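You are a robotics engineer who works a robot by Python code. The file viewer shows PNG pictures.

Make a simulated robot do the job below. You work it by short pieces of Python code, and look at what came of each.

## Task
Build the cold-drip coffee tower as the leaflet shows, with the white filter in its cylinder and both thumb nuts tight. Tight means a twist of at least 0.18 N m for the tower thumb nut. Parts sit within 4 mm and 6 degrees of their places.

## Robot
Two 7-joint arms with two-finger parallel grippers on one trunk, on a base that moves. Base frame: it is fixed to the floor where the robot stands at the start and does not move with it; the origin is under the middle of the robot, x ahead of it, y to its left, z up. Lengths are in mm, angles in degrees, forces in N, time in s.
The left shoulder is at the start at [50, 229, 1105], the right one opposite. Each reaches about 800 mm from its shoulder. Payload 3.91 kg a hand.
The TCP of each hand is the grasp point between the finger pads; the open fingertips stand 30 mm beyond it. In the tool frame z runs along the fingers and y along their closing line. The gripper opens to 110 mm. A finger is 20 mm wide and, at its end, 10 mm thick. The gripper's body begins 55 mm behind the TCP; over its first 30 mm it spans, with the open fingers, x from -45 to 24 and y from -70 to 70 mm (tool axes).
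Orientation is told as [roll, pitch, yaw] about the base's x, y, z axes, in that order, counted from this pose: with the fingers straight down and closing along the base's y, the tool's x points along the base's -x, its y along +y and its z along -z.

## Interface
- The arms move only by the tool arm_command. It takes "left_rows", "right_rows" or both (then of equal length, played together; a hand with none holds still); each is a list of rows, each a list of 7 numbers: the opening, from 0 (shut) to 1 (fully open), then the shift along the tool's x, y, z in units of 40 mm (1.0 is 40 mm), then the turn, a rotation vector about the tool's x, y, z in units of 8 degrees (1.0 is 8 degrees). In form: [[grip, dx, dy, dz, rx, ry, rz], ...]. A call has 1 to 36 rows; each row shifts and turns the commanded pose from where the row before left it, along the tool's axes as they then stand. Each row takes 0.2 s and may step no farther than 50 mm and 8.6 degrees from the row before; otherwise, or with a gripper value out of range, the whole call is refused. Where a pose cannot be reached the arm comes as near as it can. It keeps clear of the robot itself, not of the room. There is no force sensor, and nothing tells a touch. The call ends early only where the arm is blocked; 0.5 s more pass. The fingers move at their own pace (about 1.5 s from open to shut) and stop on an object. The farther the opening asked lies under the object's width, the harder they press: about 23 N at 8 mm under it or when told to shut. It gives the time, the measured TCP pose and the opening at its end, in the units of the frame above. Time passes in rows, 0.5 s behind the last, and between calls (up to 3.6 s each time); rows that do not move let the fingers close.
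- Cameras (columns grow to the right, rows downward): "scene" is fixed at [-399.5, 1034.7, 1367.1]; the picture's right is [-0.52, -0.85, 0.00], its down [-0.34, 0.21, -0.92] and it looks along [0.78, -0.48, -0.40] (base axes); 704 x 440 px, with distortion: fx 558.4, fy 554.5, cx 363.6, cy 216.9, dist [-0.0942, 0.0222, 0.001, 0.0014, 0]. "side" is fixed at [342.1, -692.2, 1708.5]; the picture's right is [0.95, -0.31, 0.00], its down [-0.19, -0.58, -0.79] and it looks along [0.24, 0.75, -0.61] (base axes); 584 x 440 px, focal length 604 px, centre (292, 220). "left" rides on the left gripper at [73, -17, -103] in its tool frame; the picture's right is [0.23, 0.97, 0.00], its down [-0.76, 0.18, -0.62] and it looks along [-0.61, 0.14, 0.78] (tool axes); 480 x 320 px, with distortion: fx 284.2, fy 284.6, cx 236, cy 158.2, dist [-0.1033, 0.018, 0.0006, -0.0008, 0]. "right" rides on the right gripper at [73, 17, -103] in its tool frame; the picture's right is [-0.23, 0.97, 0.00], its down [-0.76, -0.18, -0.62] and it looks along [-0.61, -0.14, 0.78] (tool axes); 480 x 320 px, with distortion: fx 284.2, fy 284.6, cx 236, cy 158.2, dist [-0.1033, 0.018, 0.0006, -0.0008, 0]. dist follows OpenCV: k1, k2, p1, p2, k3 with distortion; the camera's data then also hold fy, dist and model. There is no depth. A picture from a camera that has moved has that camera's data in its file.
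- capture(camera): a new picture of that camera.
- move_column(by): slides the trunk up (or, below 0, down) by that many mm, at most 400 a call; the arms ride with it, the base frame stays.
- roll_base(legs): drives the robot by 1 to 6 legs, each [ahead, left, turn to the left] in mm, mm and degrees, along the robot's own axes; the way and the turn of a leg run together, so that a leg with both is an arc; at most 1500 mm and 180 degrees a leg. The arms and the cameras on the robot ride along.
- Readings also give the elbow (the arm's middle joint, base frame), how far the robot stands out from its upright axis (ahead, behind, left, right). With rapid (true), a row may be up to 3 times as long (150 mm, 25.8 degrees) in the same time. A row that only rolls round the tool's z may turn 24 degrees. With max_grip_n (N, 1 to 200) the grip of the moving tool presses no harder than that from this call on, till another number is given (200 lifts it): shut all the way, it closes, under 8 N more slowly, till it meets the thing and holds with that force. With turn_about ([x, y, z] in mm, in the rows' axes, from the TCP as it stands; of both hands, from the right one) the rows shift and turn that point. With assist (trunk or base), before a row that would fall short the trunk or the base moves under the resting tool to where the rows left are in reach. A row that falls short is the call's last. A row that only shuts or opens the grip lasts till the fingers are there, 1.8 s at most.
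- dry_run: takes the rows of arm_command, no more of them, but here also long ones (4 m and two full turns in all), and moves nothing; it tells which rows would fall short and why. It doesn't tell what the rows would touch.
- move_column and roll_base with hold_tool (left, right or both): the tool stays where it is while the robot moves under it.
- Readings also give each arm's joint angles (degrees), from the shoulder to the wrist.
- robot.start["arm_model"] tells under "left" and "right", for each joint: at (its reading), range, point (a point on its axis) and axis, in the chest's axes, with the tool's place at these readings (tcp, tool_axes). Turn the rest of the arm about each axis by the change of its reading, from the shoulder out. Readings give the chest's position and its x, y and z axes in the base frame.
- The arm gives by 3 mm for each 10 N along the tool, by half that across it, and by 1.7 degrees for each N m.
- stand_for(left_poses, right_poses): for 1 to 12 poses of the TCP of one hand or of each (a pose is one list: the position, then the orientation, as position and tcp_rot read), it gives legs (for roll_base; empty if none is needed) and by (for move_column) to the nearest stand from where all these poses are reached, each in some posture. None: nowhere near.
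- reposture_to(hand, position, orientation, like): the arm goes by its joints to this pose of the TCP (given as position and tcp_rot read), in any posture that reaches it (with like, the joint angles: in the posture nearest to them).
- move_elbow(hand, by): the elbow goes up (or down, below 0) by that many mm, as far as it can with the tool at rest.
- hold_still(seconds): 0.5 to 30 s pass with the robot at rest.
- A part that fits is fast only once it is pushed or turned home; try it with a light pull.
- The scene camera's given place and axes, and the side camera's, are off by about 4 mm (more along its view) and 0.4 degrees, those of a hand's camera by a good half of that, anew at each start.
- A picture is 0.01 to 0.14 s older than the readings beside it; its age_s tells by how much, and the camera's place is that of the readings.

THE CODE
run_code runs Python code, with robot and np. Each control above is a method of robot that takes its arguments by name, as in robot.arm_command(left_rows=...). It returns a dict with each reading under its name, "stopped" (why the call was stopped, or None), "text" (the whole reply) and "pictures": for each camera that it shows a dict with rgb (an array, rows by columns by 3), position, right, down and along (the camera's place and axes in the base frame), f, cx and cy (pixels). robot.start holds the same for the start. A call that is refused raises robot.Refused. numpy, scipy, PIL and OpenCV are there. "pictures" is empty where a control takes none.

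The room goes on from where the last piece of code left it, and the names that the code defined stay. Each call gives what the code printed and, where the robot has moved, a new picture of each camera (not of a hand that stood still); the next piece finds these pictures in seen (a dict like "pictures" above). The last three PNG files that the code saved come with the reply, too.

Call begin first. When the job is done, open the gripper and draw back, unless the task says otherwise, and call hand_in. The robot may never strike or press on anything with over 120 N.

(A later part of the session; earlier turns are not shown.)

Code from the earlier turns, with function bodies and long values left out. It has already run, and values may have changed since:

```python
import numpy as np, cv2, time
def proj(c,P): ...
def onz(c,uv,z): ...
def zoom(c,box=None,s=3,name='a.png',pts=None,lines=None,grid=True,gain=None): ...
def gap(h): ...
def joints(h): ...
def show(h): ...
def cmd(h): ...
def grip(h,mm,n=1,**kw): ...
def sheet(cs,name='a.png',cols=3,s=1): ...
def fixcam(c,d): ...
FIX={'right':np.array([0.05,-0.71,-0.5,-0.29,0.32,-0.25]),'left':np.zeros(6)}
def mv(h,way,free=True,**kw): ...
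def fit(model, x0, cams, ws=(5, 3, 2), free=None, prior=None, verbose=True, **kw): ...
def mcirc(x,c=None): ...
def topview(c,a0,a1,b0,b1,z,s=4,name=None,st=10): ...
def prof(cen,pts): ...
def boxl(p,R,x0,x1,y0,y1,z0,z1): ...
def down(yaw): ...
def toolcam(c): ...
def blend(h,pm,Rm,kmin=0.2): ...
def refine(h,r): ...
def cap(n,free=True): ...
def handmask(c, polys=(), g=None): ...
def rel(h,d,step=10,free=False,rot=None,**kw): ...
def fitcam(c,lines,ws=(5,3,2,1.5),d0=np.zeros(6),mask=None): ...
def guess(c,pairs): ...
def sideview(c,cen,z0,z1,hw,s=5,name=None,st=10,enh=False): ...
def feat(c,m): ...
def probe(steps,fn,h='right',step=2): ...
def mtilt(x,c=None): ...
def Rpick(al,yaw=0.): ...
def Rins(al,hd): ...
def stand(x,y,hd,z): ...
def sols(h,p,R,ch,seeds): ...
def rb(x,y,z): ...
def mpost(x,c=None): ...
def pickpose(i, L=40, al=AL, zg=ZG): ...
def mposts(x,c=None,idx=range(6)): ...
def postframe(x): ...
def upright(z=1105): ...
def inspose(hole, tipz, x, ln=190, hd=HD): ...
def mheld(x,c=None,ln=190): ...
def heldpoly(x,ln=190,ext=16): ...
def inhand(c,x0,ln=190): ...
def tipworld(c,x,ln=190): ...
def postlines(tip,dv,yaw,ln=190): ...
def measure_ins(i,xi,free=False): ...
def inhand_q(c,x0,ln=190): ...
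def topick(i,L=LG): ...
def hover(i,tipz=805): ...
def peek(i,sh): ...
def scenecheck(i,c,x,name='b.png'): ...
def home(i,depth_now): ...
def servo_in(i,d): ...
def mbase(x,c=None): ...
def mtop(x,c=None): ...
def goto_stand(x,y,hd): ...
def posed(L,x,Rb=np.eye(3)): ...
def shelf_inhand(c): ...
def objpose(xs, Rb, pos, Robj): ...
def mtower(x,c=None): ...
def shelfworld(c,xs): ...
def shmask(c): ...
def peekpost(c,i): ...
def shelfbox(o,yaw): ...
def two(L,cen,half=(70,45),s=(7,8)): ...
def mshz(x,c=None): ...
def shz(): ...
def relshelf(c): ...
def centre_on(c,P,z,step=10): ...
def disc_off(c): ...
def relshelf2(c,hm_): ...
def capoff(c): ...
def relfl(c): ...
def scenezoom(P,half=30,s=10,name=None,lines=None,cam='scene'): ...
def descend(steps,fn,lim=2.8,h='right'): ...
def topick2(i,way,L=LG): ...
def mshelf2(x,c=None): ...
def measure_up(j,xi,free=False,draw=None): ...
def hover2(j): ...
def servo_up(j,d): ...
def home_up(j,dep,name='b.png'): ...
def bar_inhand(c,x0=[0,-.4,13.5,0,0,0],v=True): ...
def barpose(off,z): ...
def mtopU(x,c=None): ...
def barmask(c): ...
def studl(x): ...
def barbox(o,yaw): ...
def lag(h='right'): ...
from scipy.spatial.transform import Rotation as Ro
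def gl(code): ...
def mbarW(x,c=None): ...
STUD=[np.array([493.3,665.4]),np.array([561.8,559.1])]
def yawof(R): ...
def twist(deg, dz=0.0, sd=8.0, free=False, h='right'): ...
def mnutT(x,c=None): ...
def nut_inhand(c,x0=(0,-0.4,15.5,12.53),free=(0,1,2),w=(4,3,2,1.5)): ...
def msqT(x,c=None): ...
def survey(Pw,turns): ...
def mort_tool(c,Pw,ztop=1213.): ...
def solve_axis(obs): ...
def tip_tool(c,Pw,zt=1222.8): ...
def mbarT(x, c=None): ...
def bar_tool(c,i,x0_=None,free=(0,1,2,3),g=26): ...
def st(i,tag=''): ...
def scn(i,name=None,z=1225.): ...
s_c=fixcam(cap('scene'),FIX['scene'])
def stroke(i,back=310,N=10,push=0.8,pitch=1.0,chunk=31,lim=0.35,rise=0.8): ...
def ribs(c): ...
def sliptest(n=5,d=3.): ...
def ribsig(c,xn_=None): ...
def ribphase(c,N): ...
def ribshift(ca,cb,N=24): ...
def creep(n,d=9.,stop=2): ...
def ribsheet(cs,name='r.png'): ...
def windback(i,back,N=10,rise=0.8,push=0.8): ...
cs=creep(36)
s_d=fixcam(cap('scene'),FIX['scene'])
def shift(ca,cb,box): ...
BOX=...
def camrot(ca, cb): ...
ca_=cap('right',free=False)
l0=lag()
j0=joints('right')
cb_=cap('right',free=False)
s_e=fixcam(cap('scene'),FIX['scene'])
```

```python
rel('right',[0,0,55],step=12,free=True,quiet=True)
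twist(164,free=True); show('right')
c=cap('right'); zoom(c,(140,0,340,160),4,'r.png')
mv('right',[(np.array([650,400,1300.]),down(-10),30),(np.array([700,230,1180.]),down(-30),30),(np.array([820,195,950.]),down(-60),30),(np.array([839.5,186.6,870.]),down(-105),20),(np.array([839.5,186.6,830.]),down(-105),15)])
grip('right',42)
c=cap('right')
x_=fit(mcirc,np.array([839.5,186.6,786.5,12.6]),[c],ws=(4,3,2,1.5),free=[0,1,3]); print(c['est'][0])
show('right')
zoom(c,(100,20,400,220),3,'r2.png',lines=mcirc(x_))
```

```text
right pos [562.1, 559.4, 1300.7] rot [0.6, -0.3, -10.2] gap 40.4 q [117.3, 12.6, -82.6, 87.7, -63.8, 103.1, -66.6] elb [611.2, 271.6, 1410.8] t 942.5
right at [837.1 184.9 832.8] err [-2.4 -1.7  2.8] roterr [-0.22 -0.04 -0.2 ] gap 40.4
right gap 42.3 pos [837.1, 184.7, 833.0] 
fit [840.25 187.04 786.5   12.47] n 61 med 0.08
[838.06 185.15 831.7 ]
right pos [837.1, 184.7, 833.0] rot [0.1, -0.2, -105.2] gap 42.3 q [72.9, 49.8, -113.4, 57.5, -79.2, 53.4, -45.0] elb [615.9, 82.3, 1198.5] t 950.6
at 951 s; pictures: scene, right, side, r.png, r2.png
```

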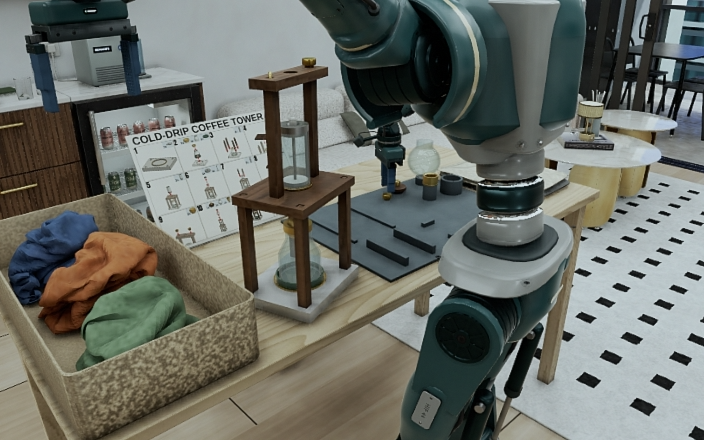

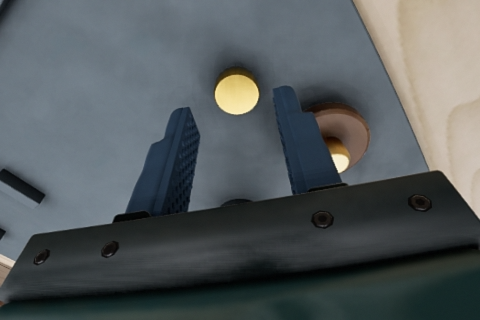

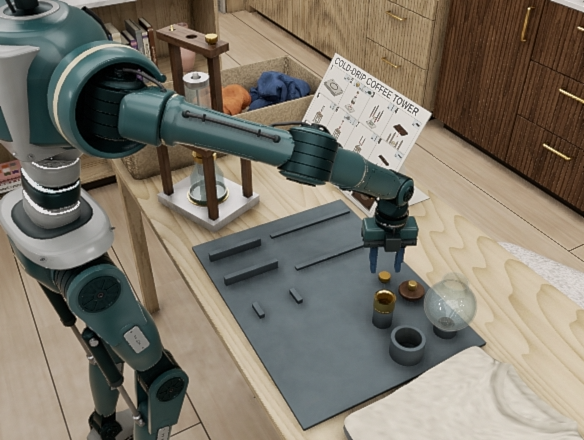

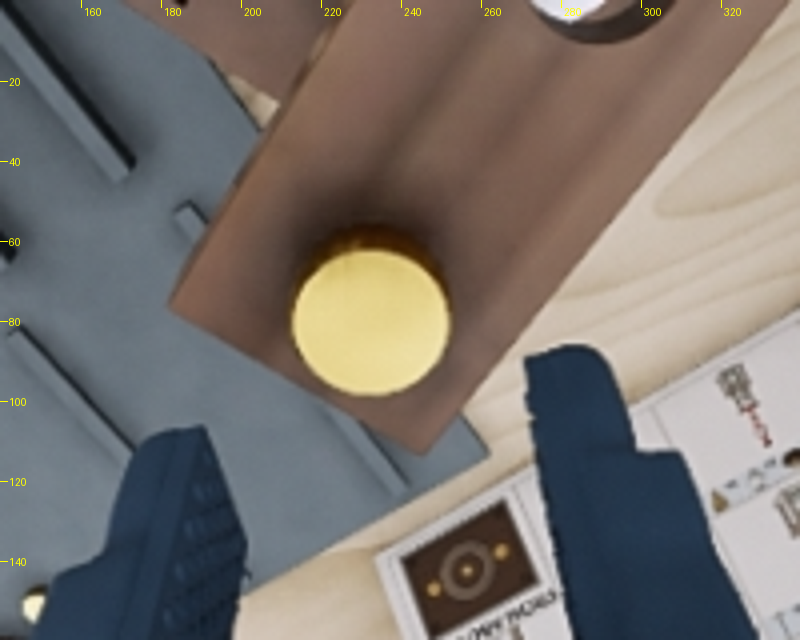

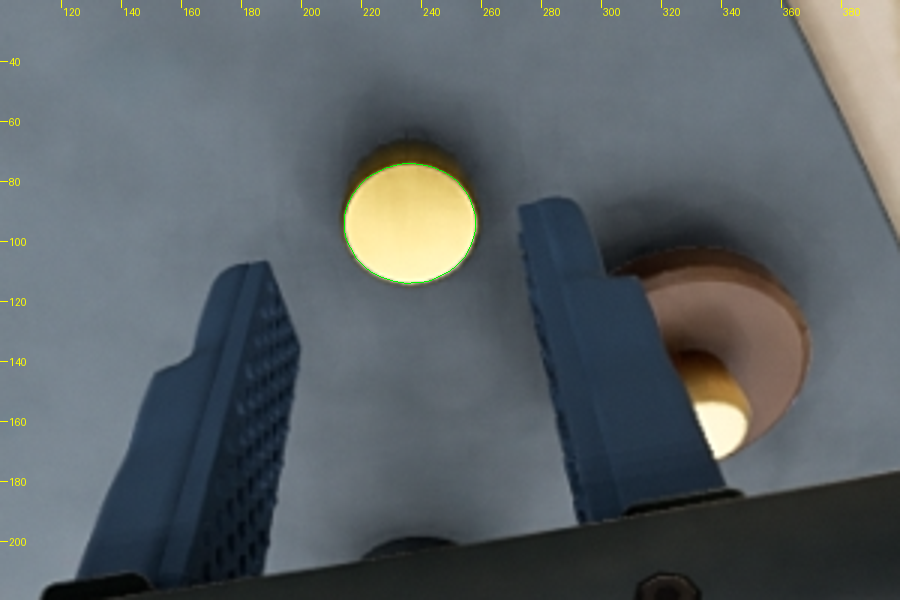

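```python
p,R=c['est']; t=nut_inhand(c,x0=[*(R.T@(x_[:3]-p)),12.53]); print(t)
mv('right',[(np.array([840.1,187.0,815.]),down(-105),8)],quiet=True)
c=cap('right'); t=nut_inhand(c,x0=(0,0,28.5,12.53)); print(t,cmd('right')[0])
p,R=cmd('right'); d=R@np.array([t[0]-0.1,t[1]+0.3,0]); print(d)
mv('right',[(np.array([p[0]+d[0],p[1]+d[1],802.]),R,7)],free=False)
c0=cap('right',free=False); print('before',nut_inhand(c0),nut_inhand(c0,free=(0,1,3)))
zoom(toolcam(c0),(170,60,310,180),5,'r.png',lines=mnutT(nut_inhand(c0)))
```

```text
[ 2.02  1.44 46.16 12.53]
[ 0.65 -1.38 29.9  12.53] [840.21 186.02 815.76]
[-0.9   0.82 -0.  ]
right at [840.3 187.8 804.2] err [0.99 0.97 2.2 ] roterr [-0.14 -0.02 -0.13] gap 42.3
before [-0.96 -0.13 16.64 12.53] [-0.25  0.04 15.5  12.41]
at 952 s; pictures: scene, right, side, r.png
```

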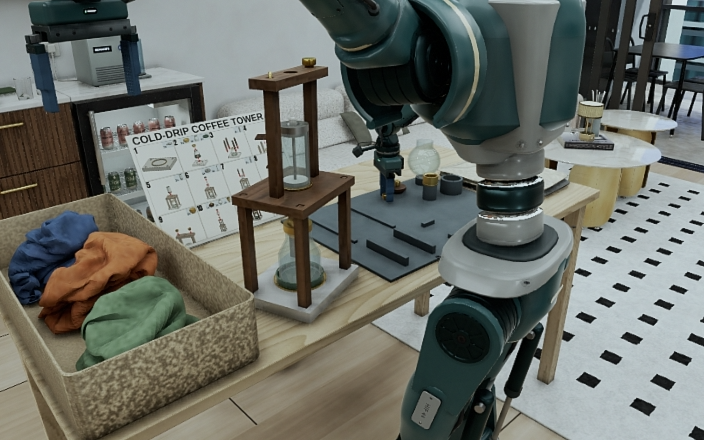

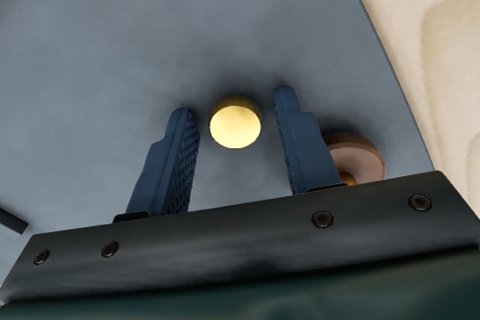

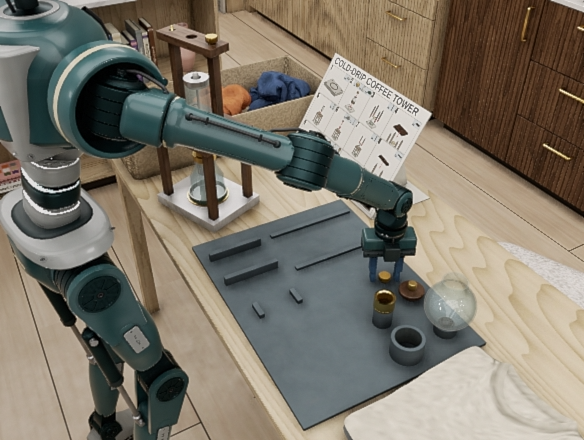

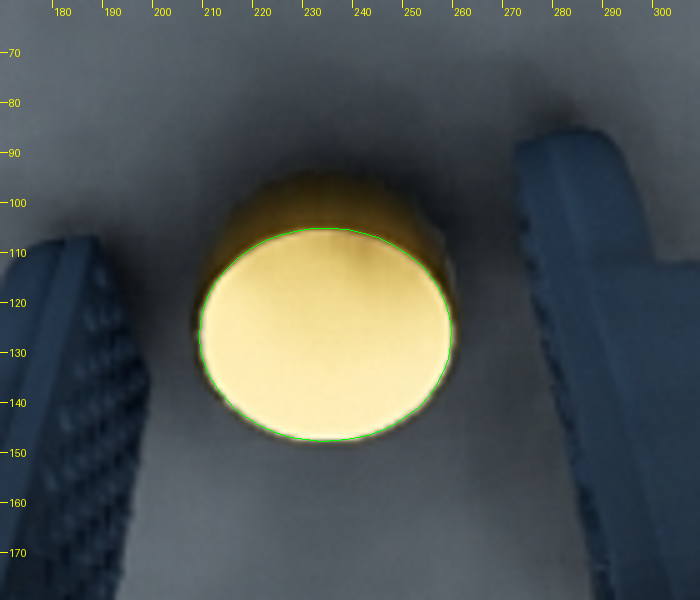

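```python
rel('right',[0,0,-1.0],step=2,quiet=True)
grip('right',16,max_grip_n=8)
c1=cap('right',free=False); print('grip1',nut_inhand(c1),nut_inhand(c1,free=(0,1,3)))
grip('right',40)
twist(90)
c2=cap('right',free=False); print('turned',nut_inhand(c2),nut_inhand(c2,free=(0,1,3)))
grip('right',16,max_grip_n=12)
c3=cap('right',free=False); print('grip2',nut_inhand(c3),nut_inhand(c3,free=(0,1,3)))
rel('right',[0,0,30],step=8,free=True,quiet=True)
c4=cap('right'); print('lifted',nut_inhand(c4),nut_inhand(c4,free=(0,1,3)), gap('right'))
assert 25<gap('right')<28
mv('right',[(np.array([820,195,950.]),down(-15),25),(np.array([700,230,1180.]),down(-10),30),(np.array([650,400,1305.]),down(-10),30),(np.array([*STUD[1],1305.]),down(-10),25),(np.array([*STUD[0],1305.]),down(-10),25),(np.array([*STUD[0],1291.]),down(-10),10)])
c5=cap('right'); print(nut_inhand(c5),nut_inhand(c5,free=(0,1,3)), gap('right')); show('right')
zoom(c5,(140,0,340,160),5,'r.png')
```

```text
right gap 26.9 pos [840.4, 186.9, 802.2] 
grip1 [-1.19 -0.3  15.48 12.53] [-1.2  -0.3  15.5  12.53]
right gap 39.6 pos [840.4, 187.0, 802.2] 
turned [ 0.5  -1.26 14.93 12.53] [ 0.15 -1.35 15.5  12.59]
right gap 26.5 pos [840.1, 187.1, 802.5] 
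grip2 [ 2.39  0.23 12.44 12.53] [ 0.49 -0.22 15.5  12.86]
lifted [-1.01 -0.67 17.15 12.53] [ 0.02 -0.43 15.5  12.36] 26.5
right at [ 496.3  666.4 1292.5] err [3.  1.  1.5] roterr [-0.2   0.04 -0.3 ] gap 26.5
[-0.83 -0.49 16.81 12.53] [-0.02 -0.29 15.5  12.39] 26.5
right pos [496.3, 666.4, 1292.5] rot [-0.2, 0.0, -10.3] gap 26.5 q [125.1, -9.7, -92.3, 67.8, -54.8, 95.6, -67.9] elb [540.1, 370.5, 1444.8] t 971.3
at 971 s; pictures: scene, right, side, r.png
```

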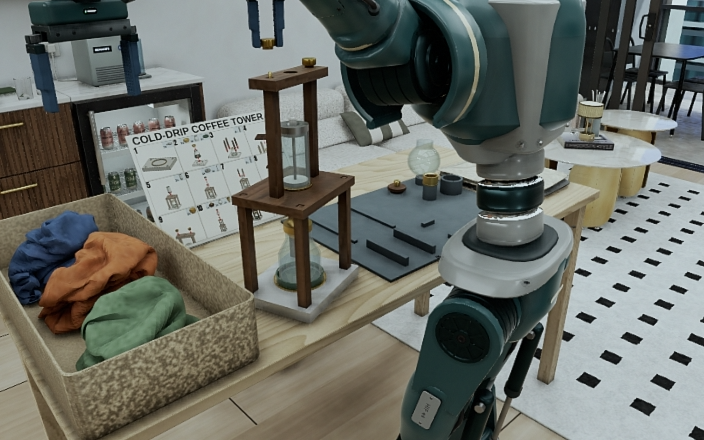

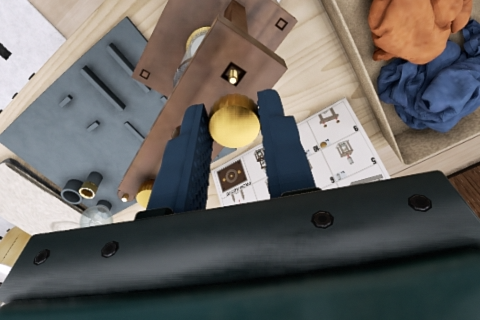

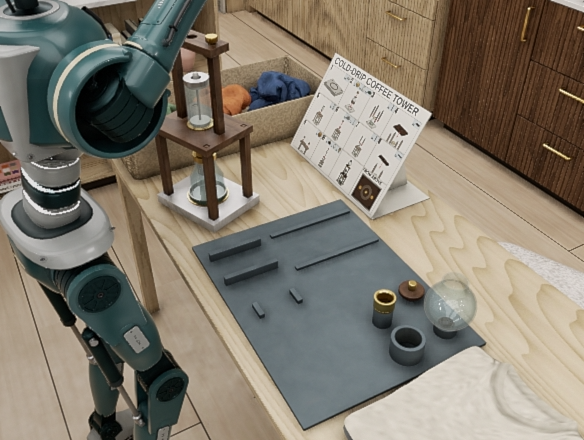

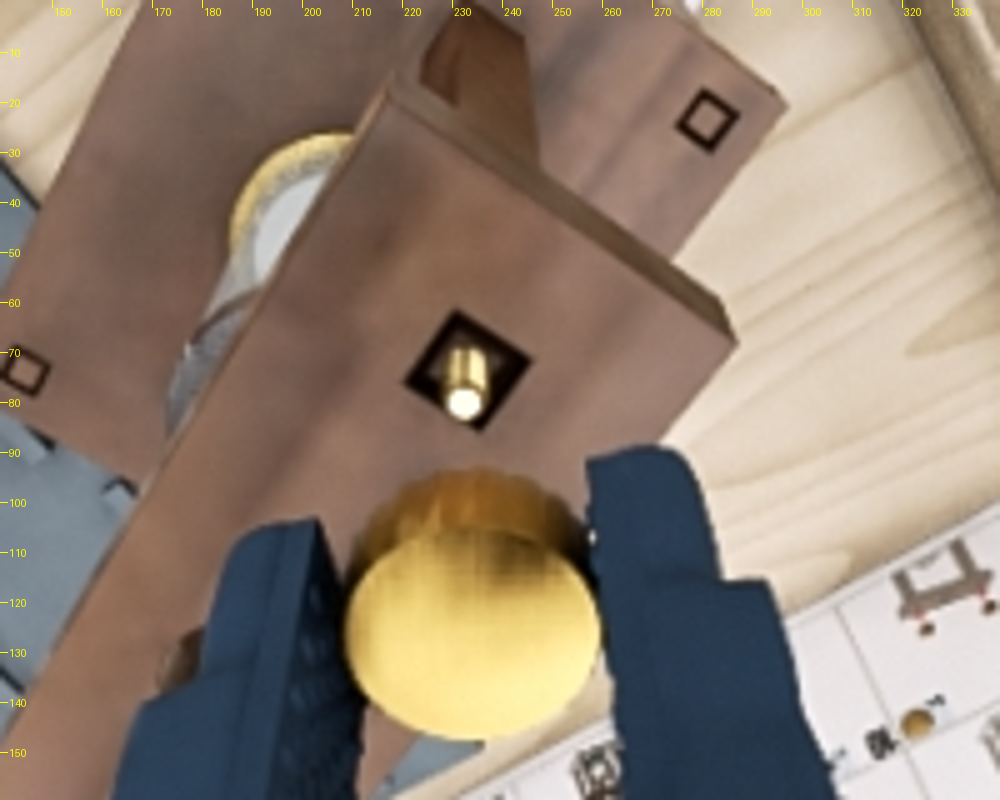

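```python
def survey(i,turns):
    out=[]
    for d in turns:
        if d: twist(d)
        c=cap('right',free=False); x_,t=tip_tool(c,STUD[i]); out.append((c,x_,t))
        print(round(yawof(c['cmd'][1]),1),np.round(x_,2),np.round(t,2),'j7',joints('right')[6],np.round(c['est'][0],1))
    return out
SW=survey(0,[0,-90,90,85])
print('mortise',solve_axis([(c['cmd'][1],x_) for c,x_,t in SW]))
print('tip',solve_axis([(c['cmd'][1],t) for c,x_,t in SW]))
sheet([zoom(toolcam(c),(205,55,260,105),11,None,lines=msqT(x_)+mnutT(t)) for c,x_,t in SW],'r.png',2)
```

```text
-10.1 [   1.74   -0.79   79.13 -133.16   12.85] [ 1.79 -1.1  68.73  2.03] j7 -67.9 [ 495.6  665.5 1292.5]
-100.1 [  1.44  -0.49  79.13 137.26  12.85] [ 1.12 -0.51 68.73  2.03] j7 14.5 [ 494.9  665.  1291.9]
-10.1 [   2.01   -0.09   79.13 -132.79   12.86] [ 2.06 -0.38 68.73  2.07] j7 -67.9 [ 495.5  664.4 1291.9]
74.9 [  0.14   0.87  79.13 -48.07  12.81] [ 0.49  0.92 68.73  2.12] j7 -148.6 [ 495.1  664.8 1291.4]
mortise (array([ 0.91, -0.26]), array([-0.75,  0.39]), array([ 0.03, -0.79,  0.27,  0.57,  0.29, -0.09, -0.59,  0.31]))
tip (array([ 0.92, -0.23]), array([-0.85,  0.07]), array([ 0.02, -0.8 ,  0.27,  0.57,  0.29, -0.08, -0.58,  0.31]))
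at 986 s; pictures: scene, right, side, r.png
```

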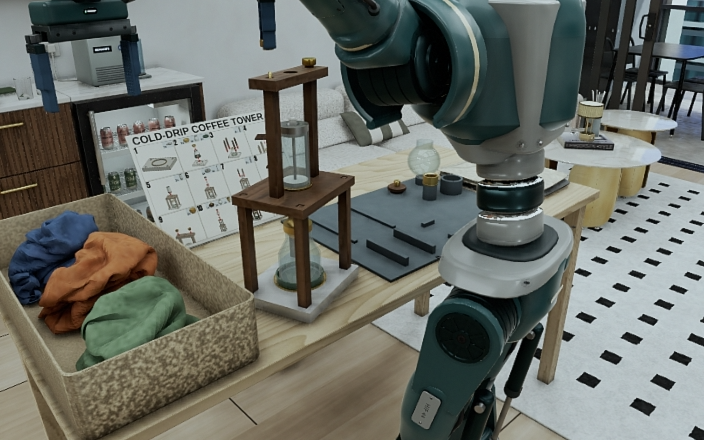

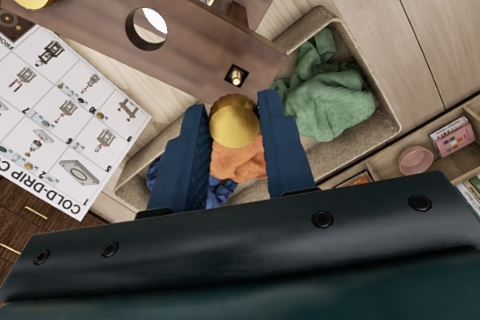

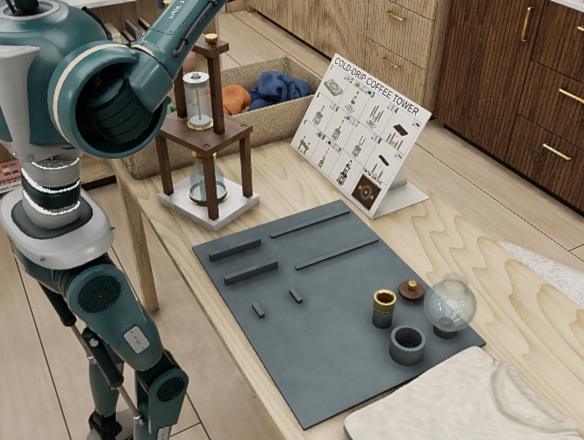

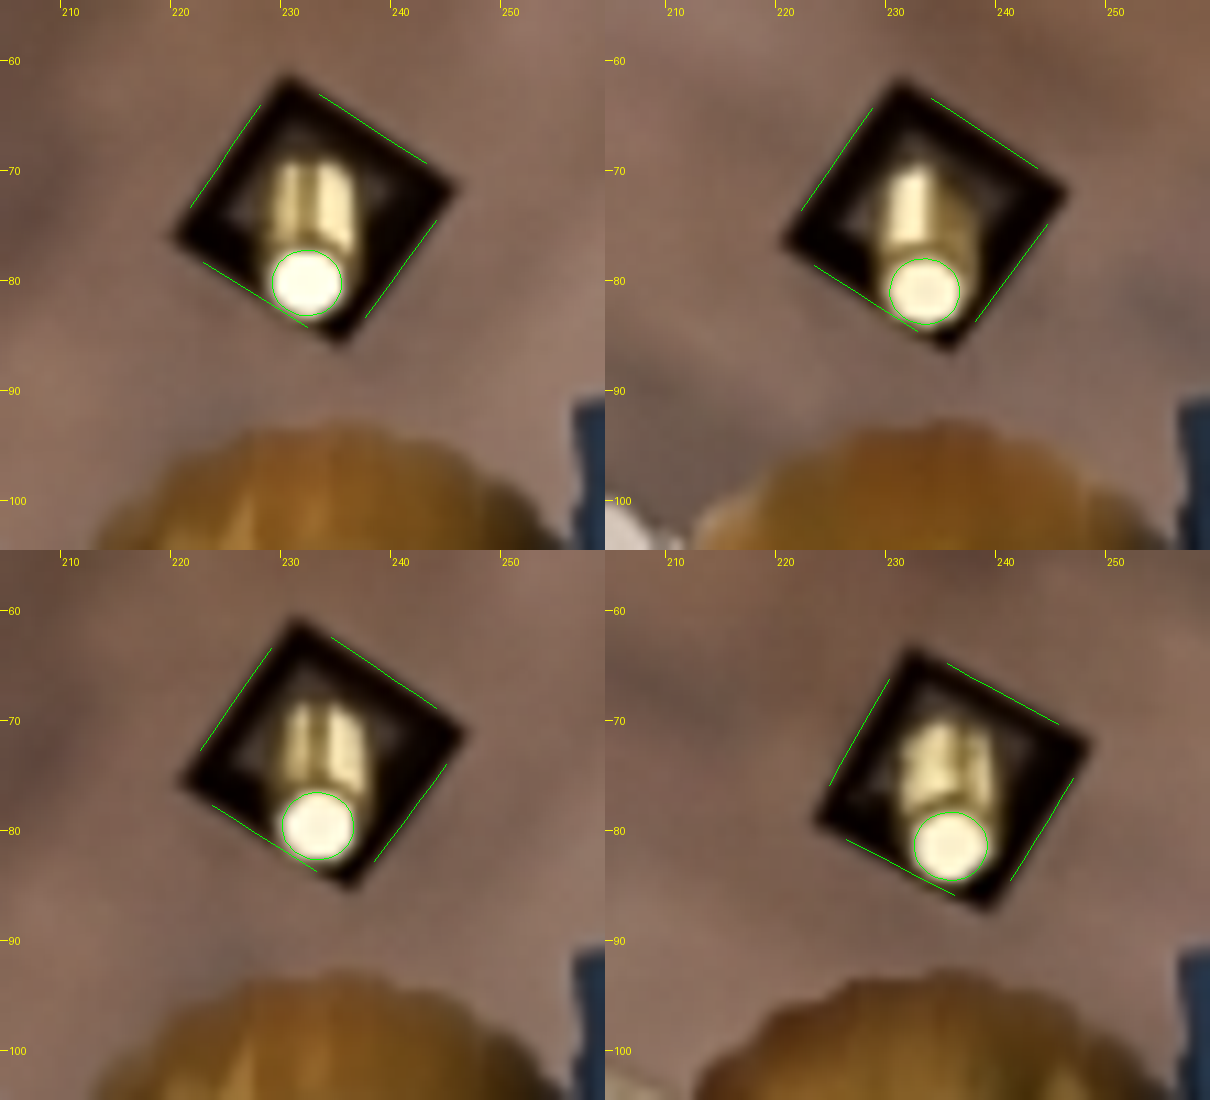

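```python
rel('right',[-1.1,0.4,-5],step=4,quiet=True)
c=cap('right',free=False); x_,t=tip_tool(c,STUD[0]); print(np.round(x_,2),np.round(t,2),cmd('right')[0],lag())
STUD[0]=cmd('right')[0][:2].copy()
st(0)
rel('right',[0,0,-12],step=6,quiet=True); st(0)
rel('right',[0,0,-13],step=6,quiet=True); c,xt,l=st(0)
sheet([zoom(toolcam(c),(120,0,420,220),3,None,lines=mbarT(xt)),scn(0,z=1230.)],'r.png',2)
```

```text
[ -0.75   0.41  74.13 -48.18  12.84] [-0.25  0.44 63.73  2.07] [ 492.99  665.81 1286.53] (array([ 1.7, -0.9,  1.6]), array([-0.17,  0.12, -0.27]))
 cmdz 1286.5 yaw 75 bar [-0.8  1.2 72.6] nut [ 0.03 -0.27 12.4 ] lag [ 1.7 -0.9  1.6] [-0.17  0.12 -0.27] gap 26.5
 cmdz 1274.5 yaw 75 bar [-0.4  0.3 62.3] nut [ 0.06 -0.23 12.43] lag [2.4 0.1 0.9] [-0.05  0.19 -0.27] gap 26.5
 cmdz 1261.5 yaw 75 bar [ 0.  -0.3 49.3] nut [ 0.04 -0.1  12.46] lag [0.2 0.4 1.1] [-0.02  0.28 -0.37] gap 26.5
at 989 s; pictures: scene, right, side, r.png
```

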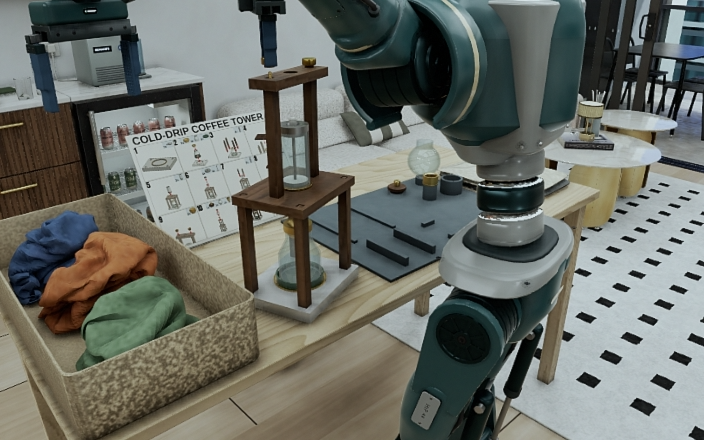

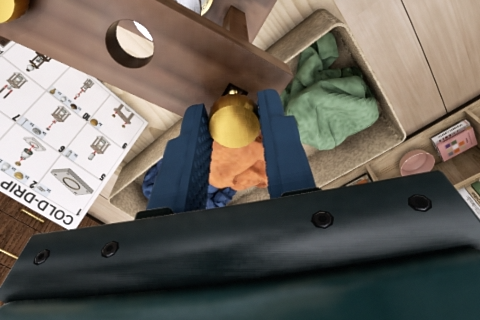

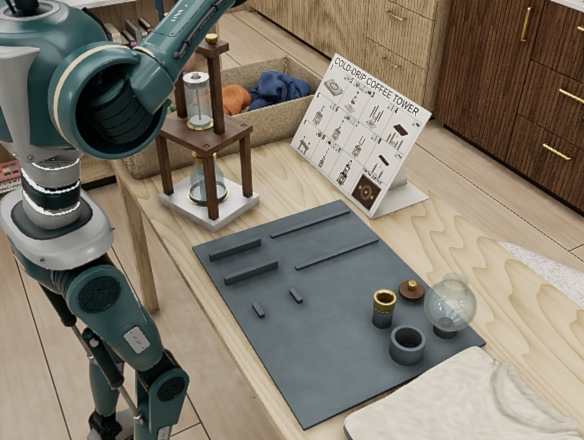

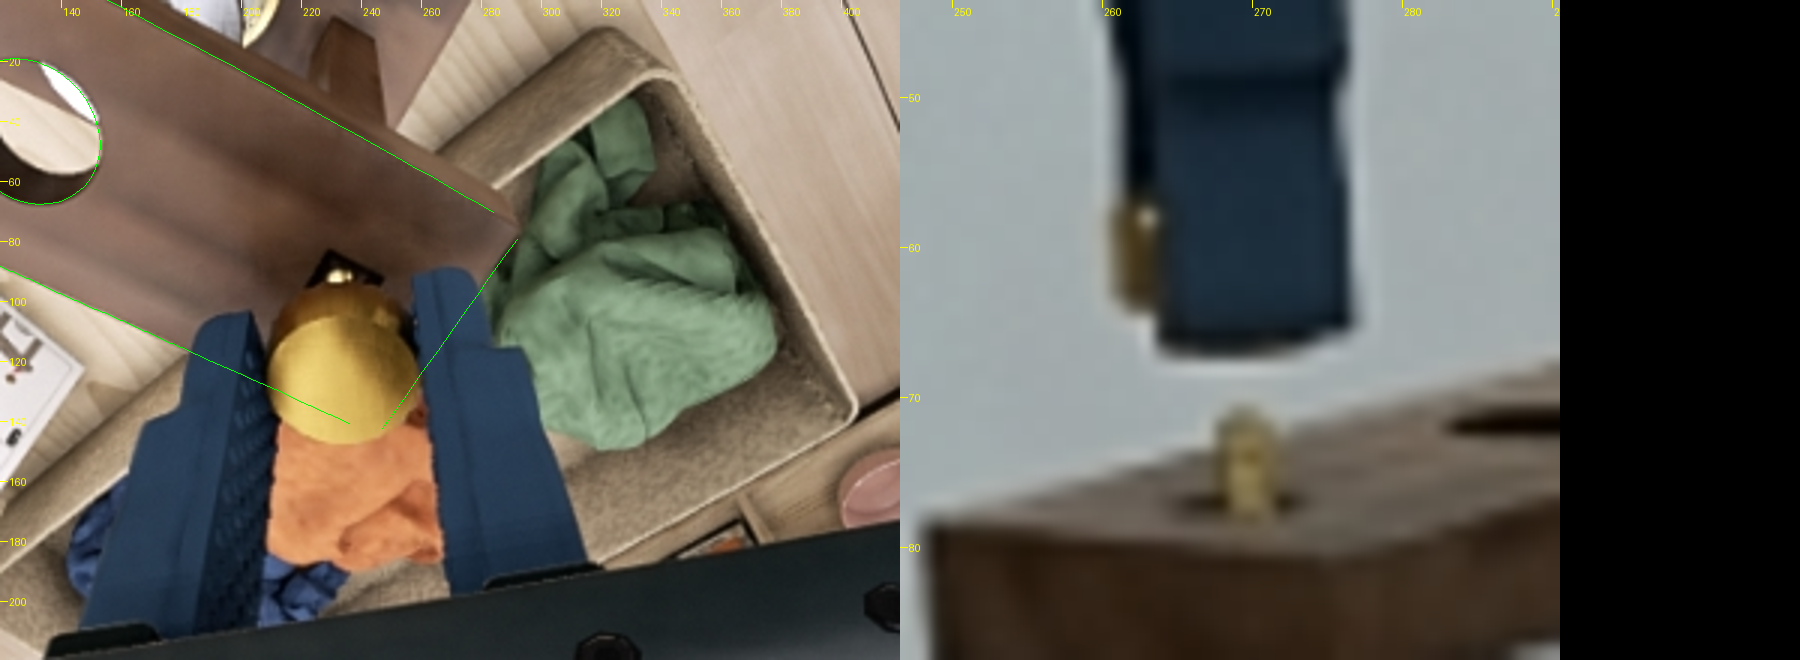

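```python
rel('right',[-0.2,-0.45,-4],step=4,quiet=True); c,xt,l=st(0); off=xt[2]-cmd('right')[0][2]
for k in range(10):
    rel('right',[0,0,-1.5],step=4,quiet=True)
    c,xt,l=st(0)
    if (xt[2]-cmd('right')[0][2]-off)>1.5: break
sheet([zoom(toolcam(c),(120,0,420,220),3,None,lines=mbarT(xt)),scn(0)],'r.png',2)
```

```text
cmdz 1257.5 yaw 75 bar [-1.1 -0.2 44.8] nut [ 0.06 -0.12 12.46] lag [ 1.8 -0.3  0.2] [-0.02  0.28 -0.17] gap 26.5
 cmdz 1256.0 yaw 75 bar [-1.  -0.7 43.9] nut [ 0.05 -0.13 12.46] lag [-0.3  0.1  1.3] [-0.02  0.28 -0.17] gap 26.5
 cmdz 1254.5 yaw 75 bar [-1.  -0.6 42.4] nut [ 0.05 -0.11 12.48] lag [-0.2 -0.7  2.2] [-0.02  0.28 -0.17] gap 26.5
 cmdz 1253.0 yaw 75 bar [ 0.1 -0.1 41.1] nut [ 0.06 -0.07 12.49] lag [0.6 1.2 2.2] [ 0.07  0.26 -0.17] gap 26.5
 cmdz 1251.5 yaw 75 bar [-0.  -0.3 39.1] nut [ 0.02 -0.12 12.46] lag [0.5 0.3 1.7] [ 0.07  0.26 -0.17] gap 26.5
 cmdz 1250.0 yaw 75 bar [-0.   0.4 37.5] nut [ 0.04 -0.06 12.47] lag [ 1.4 -0.4  0.2] [ 0.07  0.26 -0.17] gap 26.5
 cmdz 1248.5 yaw 75 bar [-0. -0. 36.] nut [ 0.05 -0.1  12.5 ] lag [2.8 0.1 0.6] [ 0.07  0.26 -0.17] gap 26.5
 cmdz 1247.0 yaw 75 bar [-0.3  0.3 36. ] nut [ 0.04 -0.12 12.49] lag [2.8 0.1 2.1] [ 0.07  0.26 -0.17] gap 26.5
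at 993 s; pictures: scene, right, side, r.png
```

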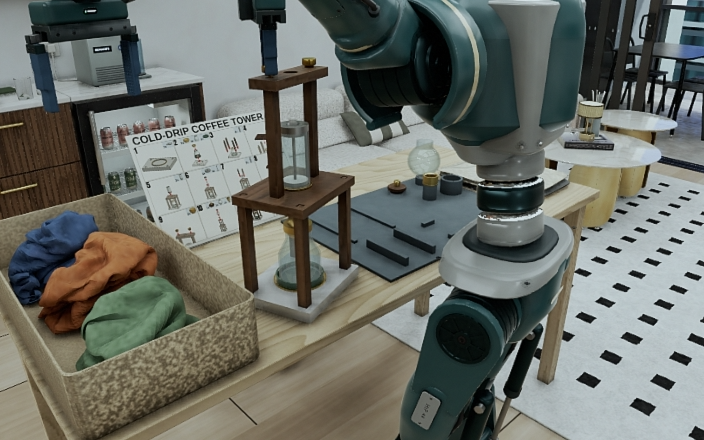

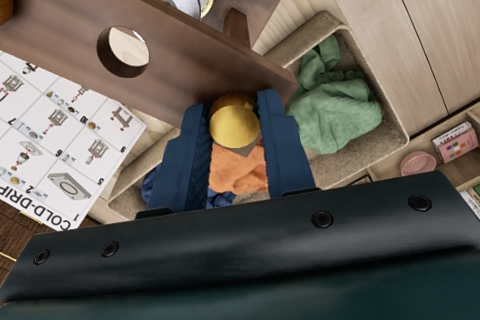

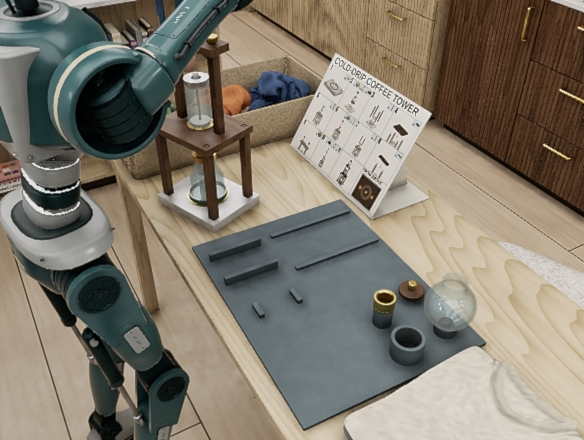

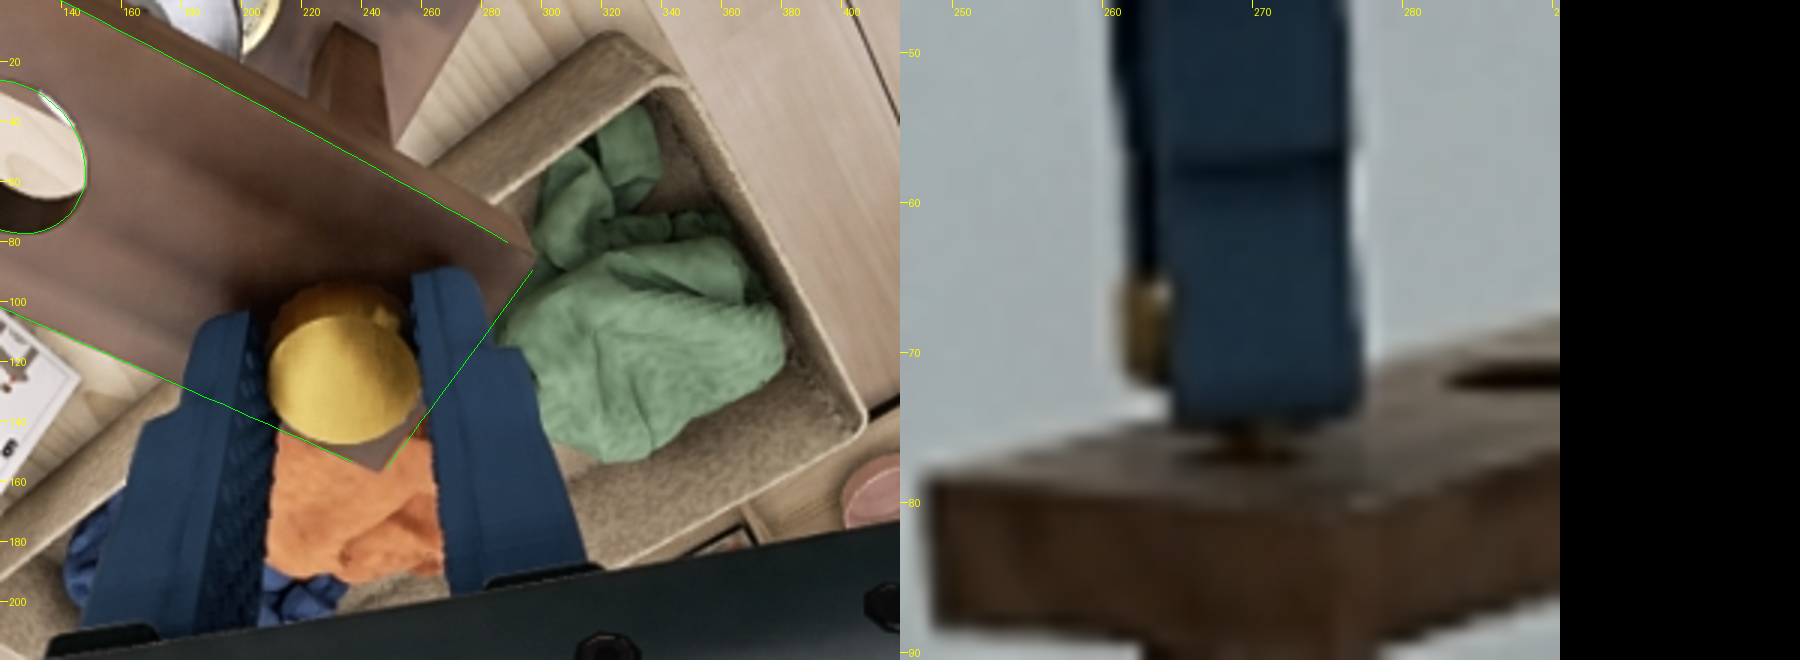

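```python
ims=[scn(0)]
for k in range(5):
    twist(-62,dz=-0.17); st(0,k)
show('right'); ims.append(scn(0))
windback(0,310,rise=0.8,push=0.8)
for k in range(5):
    twist(-62,dz=-0.17); st(0,k)
show('right'); ims.append(scn(0))
sheet(ims,'r.png',3)
```

```text
0 cmdz 1246.9 yaw 13 bar [ 0.2 -0.  36.2] nut [ 0.02 -0.14 12.5 ] lag [2.4 0.1 2. ] [0.34 0.18 0.03] gap 26.5
1 cmdz 1246.7 yaw -49 bar [ 0.2 -0.3 35.8] nut [-0.1  -0.32 12.38] lag [ 1.1 -1.5  2.4] [ 0.32 -0.07  0.33] gap 26.5
2 cmdz 1246.5 yaw -111 bar [ 0.3 -0.5 35.5] nut [-0.02 -0.33 12.48] lag [1.2 0.9 1.1] [0.23 0.05 0.23] gap 26.5
3 cmdz 1246.3 yaw -173 bar [-0.1 -0.3 35.7] nut [-0.05 -0.23 12.49] lag [1.5 0.8 1.2] [-0.08  0.09  0.63] gap 26.5
4 cmdz 1246.2 yaw 125 bar [-0.5 -0.3 34.5] nut [ 0.07 -0.11 12.5 ] lag [1.4 0.5 1.1] [-0.01  0.2   0.23] gap 26.5
right pos [494.2, 665.9, 1247.3] rot [0.1, -0.1, 125.1] gap 26.5 q [144.0, -15.8, -122.0, 74.2, -23.2, 74.5, 141.1] elb [468.3, 371.6, 1500.6] t 1010.8
right gap 39.4 pos [494.3, 665.9, 1247.3] 
open cmdz 1247.0 yaw 75 bar [-0.4  0.8 35.6] nut [ 0.05  0.35 12.45] lag [ 1.2 -0.2  1.7] [0.2  0.33 0.23] gap 39.4
right gap 26.4 pos [493.9, 665.2, 1248.7] 
0 cmdz 1246.0 yaw 13 bar [-0.3 -0.  35.7] nut [-0.16 -0.15 12.47] lag [ 0.5 -0.6  1.5] [0.12 0.23 0.23] gap 26.3
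1 cmdz 1245.8 yaw -49 bar [-0.3 -0.4 35.9] nut [-0.3  -0.19 12.27] lag [ 0.6 -0.1  2.2] [ 0.11 -0.13  0.03] gap 26.3
2 cmdz 1245.7 yaw -111 bar [-0.4 -0.6 35.6] nut [-0.19 -0.24 12.39] lag [0.8 0.  2.1] [0.14 0.09 0.43] gap 26.3
3 cmdz 1245.5 yaw -173 bar [-0.7 -0.4 35.5] nut [-0.22 -0.22 12.41] lag [ 0.8 -0.4  2.2] [-0.17 -0.02  0.53] gap 26.3
4 cmdz 1245.3 yaw 125 bar [-1.  -0.3 34.1] nut [ 0.01 -0.26 12.53] lag [ 2.7 -0.2  2.8] [-0.07  0.28  0.43] gap 26.3
right pos [495.5, 665.2, 1248.1] rot [0.2, -0.1, 125.3] gap 26.3 q [142.3, -14.8, -119.8, 74.3, -26.2, 75.1, 142.9] elb [476.5, 369.8, 1497.9] t 1047.8
at 1048 s; pictures: scene, right, side, r.png
```

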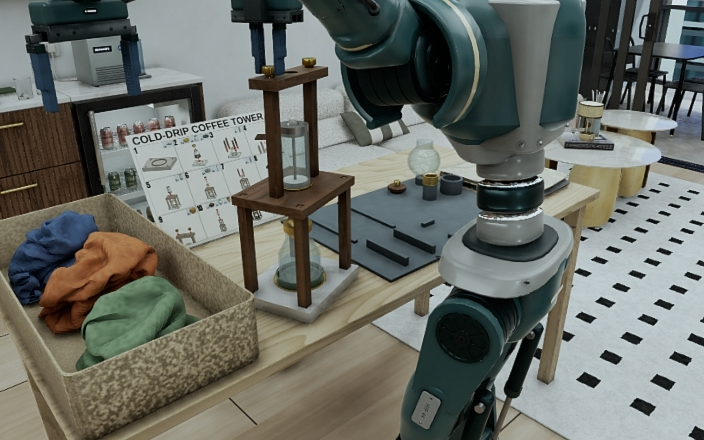

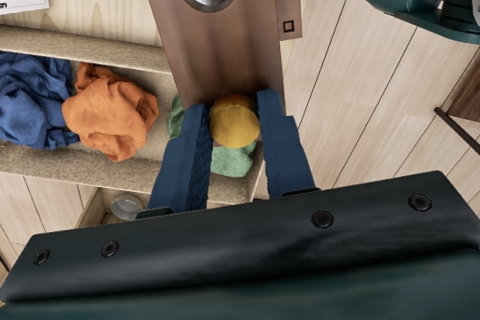

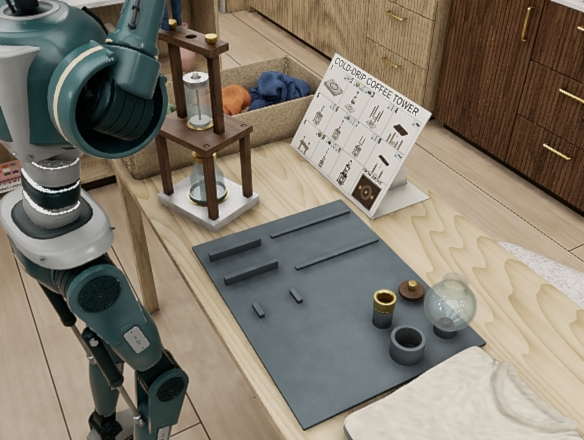

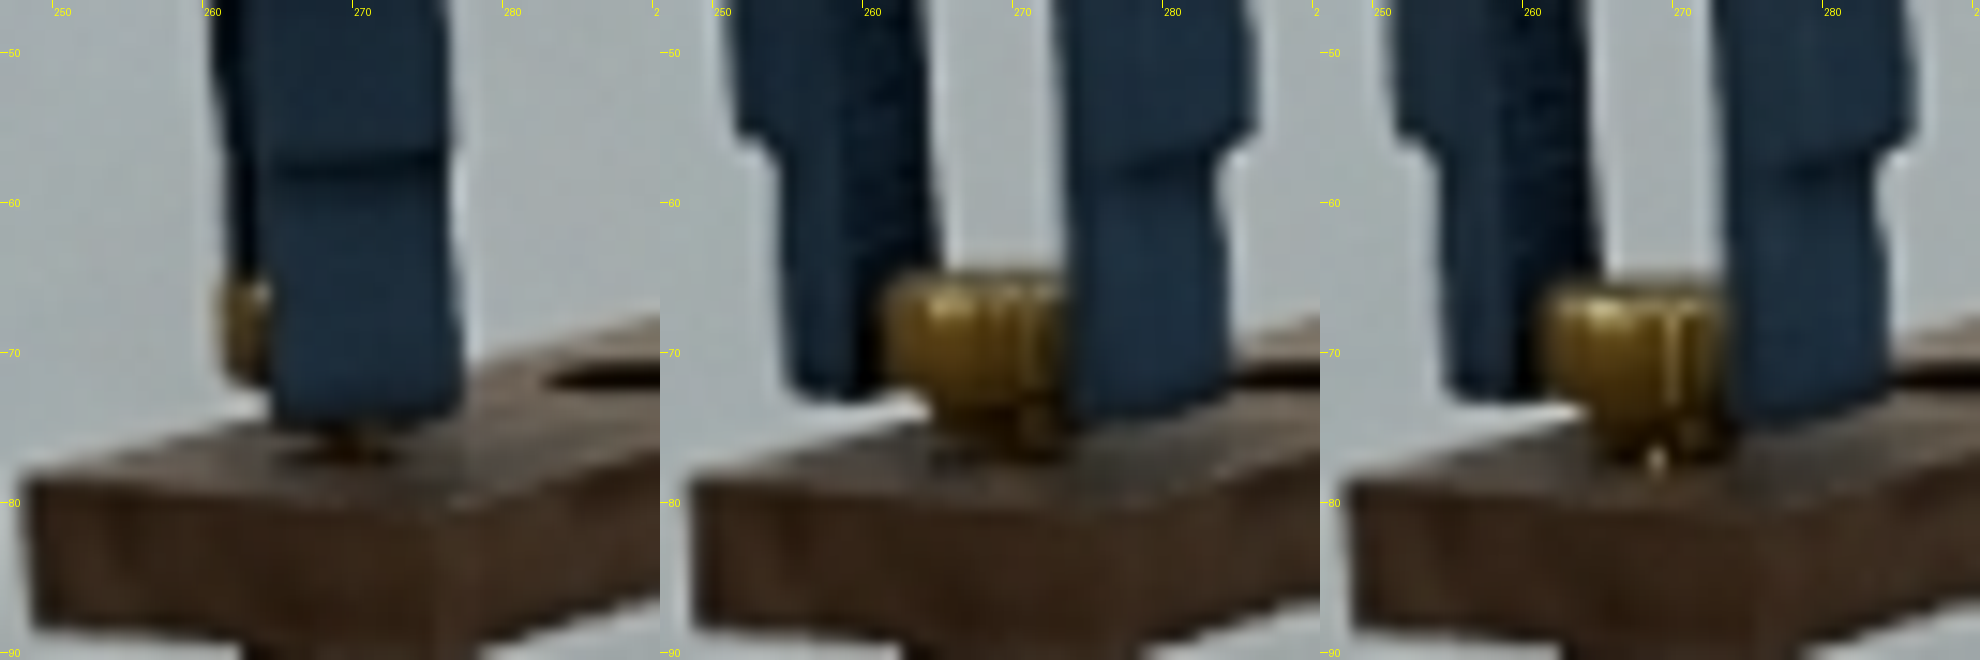

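```python
windback(0,310,rise=0.8,push=0.8)
for k in range(5):
    twist(-62,dz=-0.17)
st(0,'s3'); ims=[scn(0)]
windback(0,310,rise=0.5,push=0.8)
for k in range(3):
    twist(-62,dz=-0.17)
cs=creep(14); show('right'); ims.append(scn(0))
sheet(ims,'s.png',2); ribsheet(cs[-10:])
```

```text
right gap 40.3 pos [495.4, 665.3, 1248.2] 
open cmdz 1246.1 yaw 75 bar [ 0.2  0.3 35.8] nut [ 1.24  0.01 12.33] lag [1.3 0.5 2.2] [0.05 0.16 0.03] gap 40.3
right gap 26.1 pos [494.0, 666.0, 1248.3] 
s3 cmdz 1244.5 yaw 125 bar [-0.3 -0.3 34.4] nut [ 1.3   0.05 12.32] lag [1.  0.2 4. ] [-0.01  0.2   0.73] gap 26.0
right gap 40.1 pos [493.9, 665.6, 1248.5] 
open cmdz 1245.0 yaw 75 bar [ 0.7  0.1 35.1] nut [ 1.92 -0.16 12.31] lag [0.9 0.2 5. ] [0.19 0.33 0.33] gap 40.1
right gap 26.6 pos [493.7, 665.6, 1249.9] 
0 yaw -120 rib shift (-0.03, 0.63) twist lag 0.43 z lag 5.4 gap 26.5 j7 41.8
1 yaw -129 rib shift (0.17, 0.83) twist lag 0.53 z lag 5.3 gap 26.5 j7 50.1
2 yaw -138 rib shift (-1.28, 0.7) twist lag 0.33 z lag 3.6 gap 26.5 j7 58.6
3 yaw -147 rib shift (0.11, 0.92) twist lag 0.33 z lag 3.6 gap 26.5 j7 66.8
4 yaw -156 rib shift (0.59, 0.77) twist lag 0.63 z lag 3.7 gap 26.5 j7 74.9
5 yaw -165 rib shift (-1.97, 0.55) twist lag 0.63 z lag 3.6 gap 26.5 j7 82.5
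6 yaw -174 rib shift (-1.56, 0.91) twist lag 0.63 z lag 3.6 gap 26.5 j7 90.7
7 yaw 177 rib shift (1.67, 0.87) twist lag 0.13 z lag 3.6 gap 26.5 j7 99.1
8 yaw 168 rib shift (-0.77, 0.71) twist lag 0.53 z lag 3.7 gap 26.5 j7 106.9
9 yaw 159 rib shift (1.34, 0.84) twist lag 0.53 z lag 3.6 gap 26.5 j7 114.7
10 yaw 150 rib shift (-1.25, 0.61) twist lag 0.53 z lag 3.6 gap 26.5 j7 122.7
11 yaw 141 rib shift (-0.8, 0.7) twist lag 0.43 z lag 3.6 gap 26.5 j7 130.7
12 yaw 132 rib shift (2.15, 0.55) twist lag 0.23 z lag 3.7 gap 26.5 j7 138.6
13 yaw 123 rib shift (-0.69, 0.78) twist lag 0.33 z lag 3.6 gap 26.5 j7 146.2
right pos [493.7, 665.0, 1246.9] rot [-0.1, 0.1, 123.2] gap 26.5 q [141.6, -14.5, -118.6, 74.2, -28.0, 75.8, 146.2] elb [480.2, 370.7, 1492.5] t 1124.6
at 1125 s; pictures: scene, side, s.png, r.png
```

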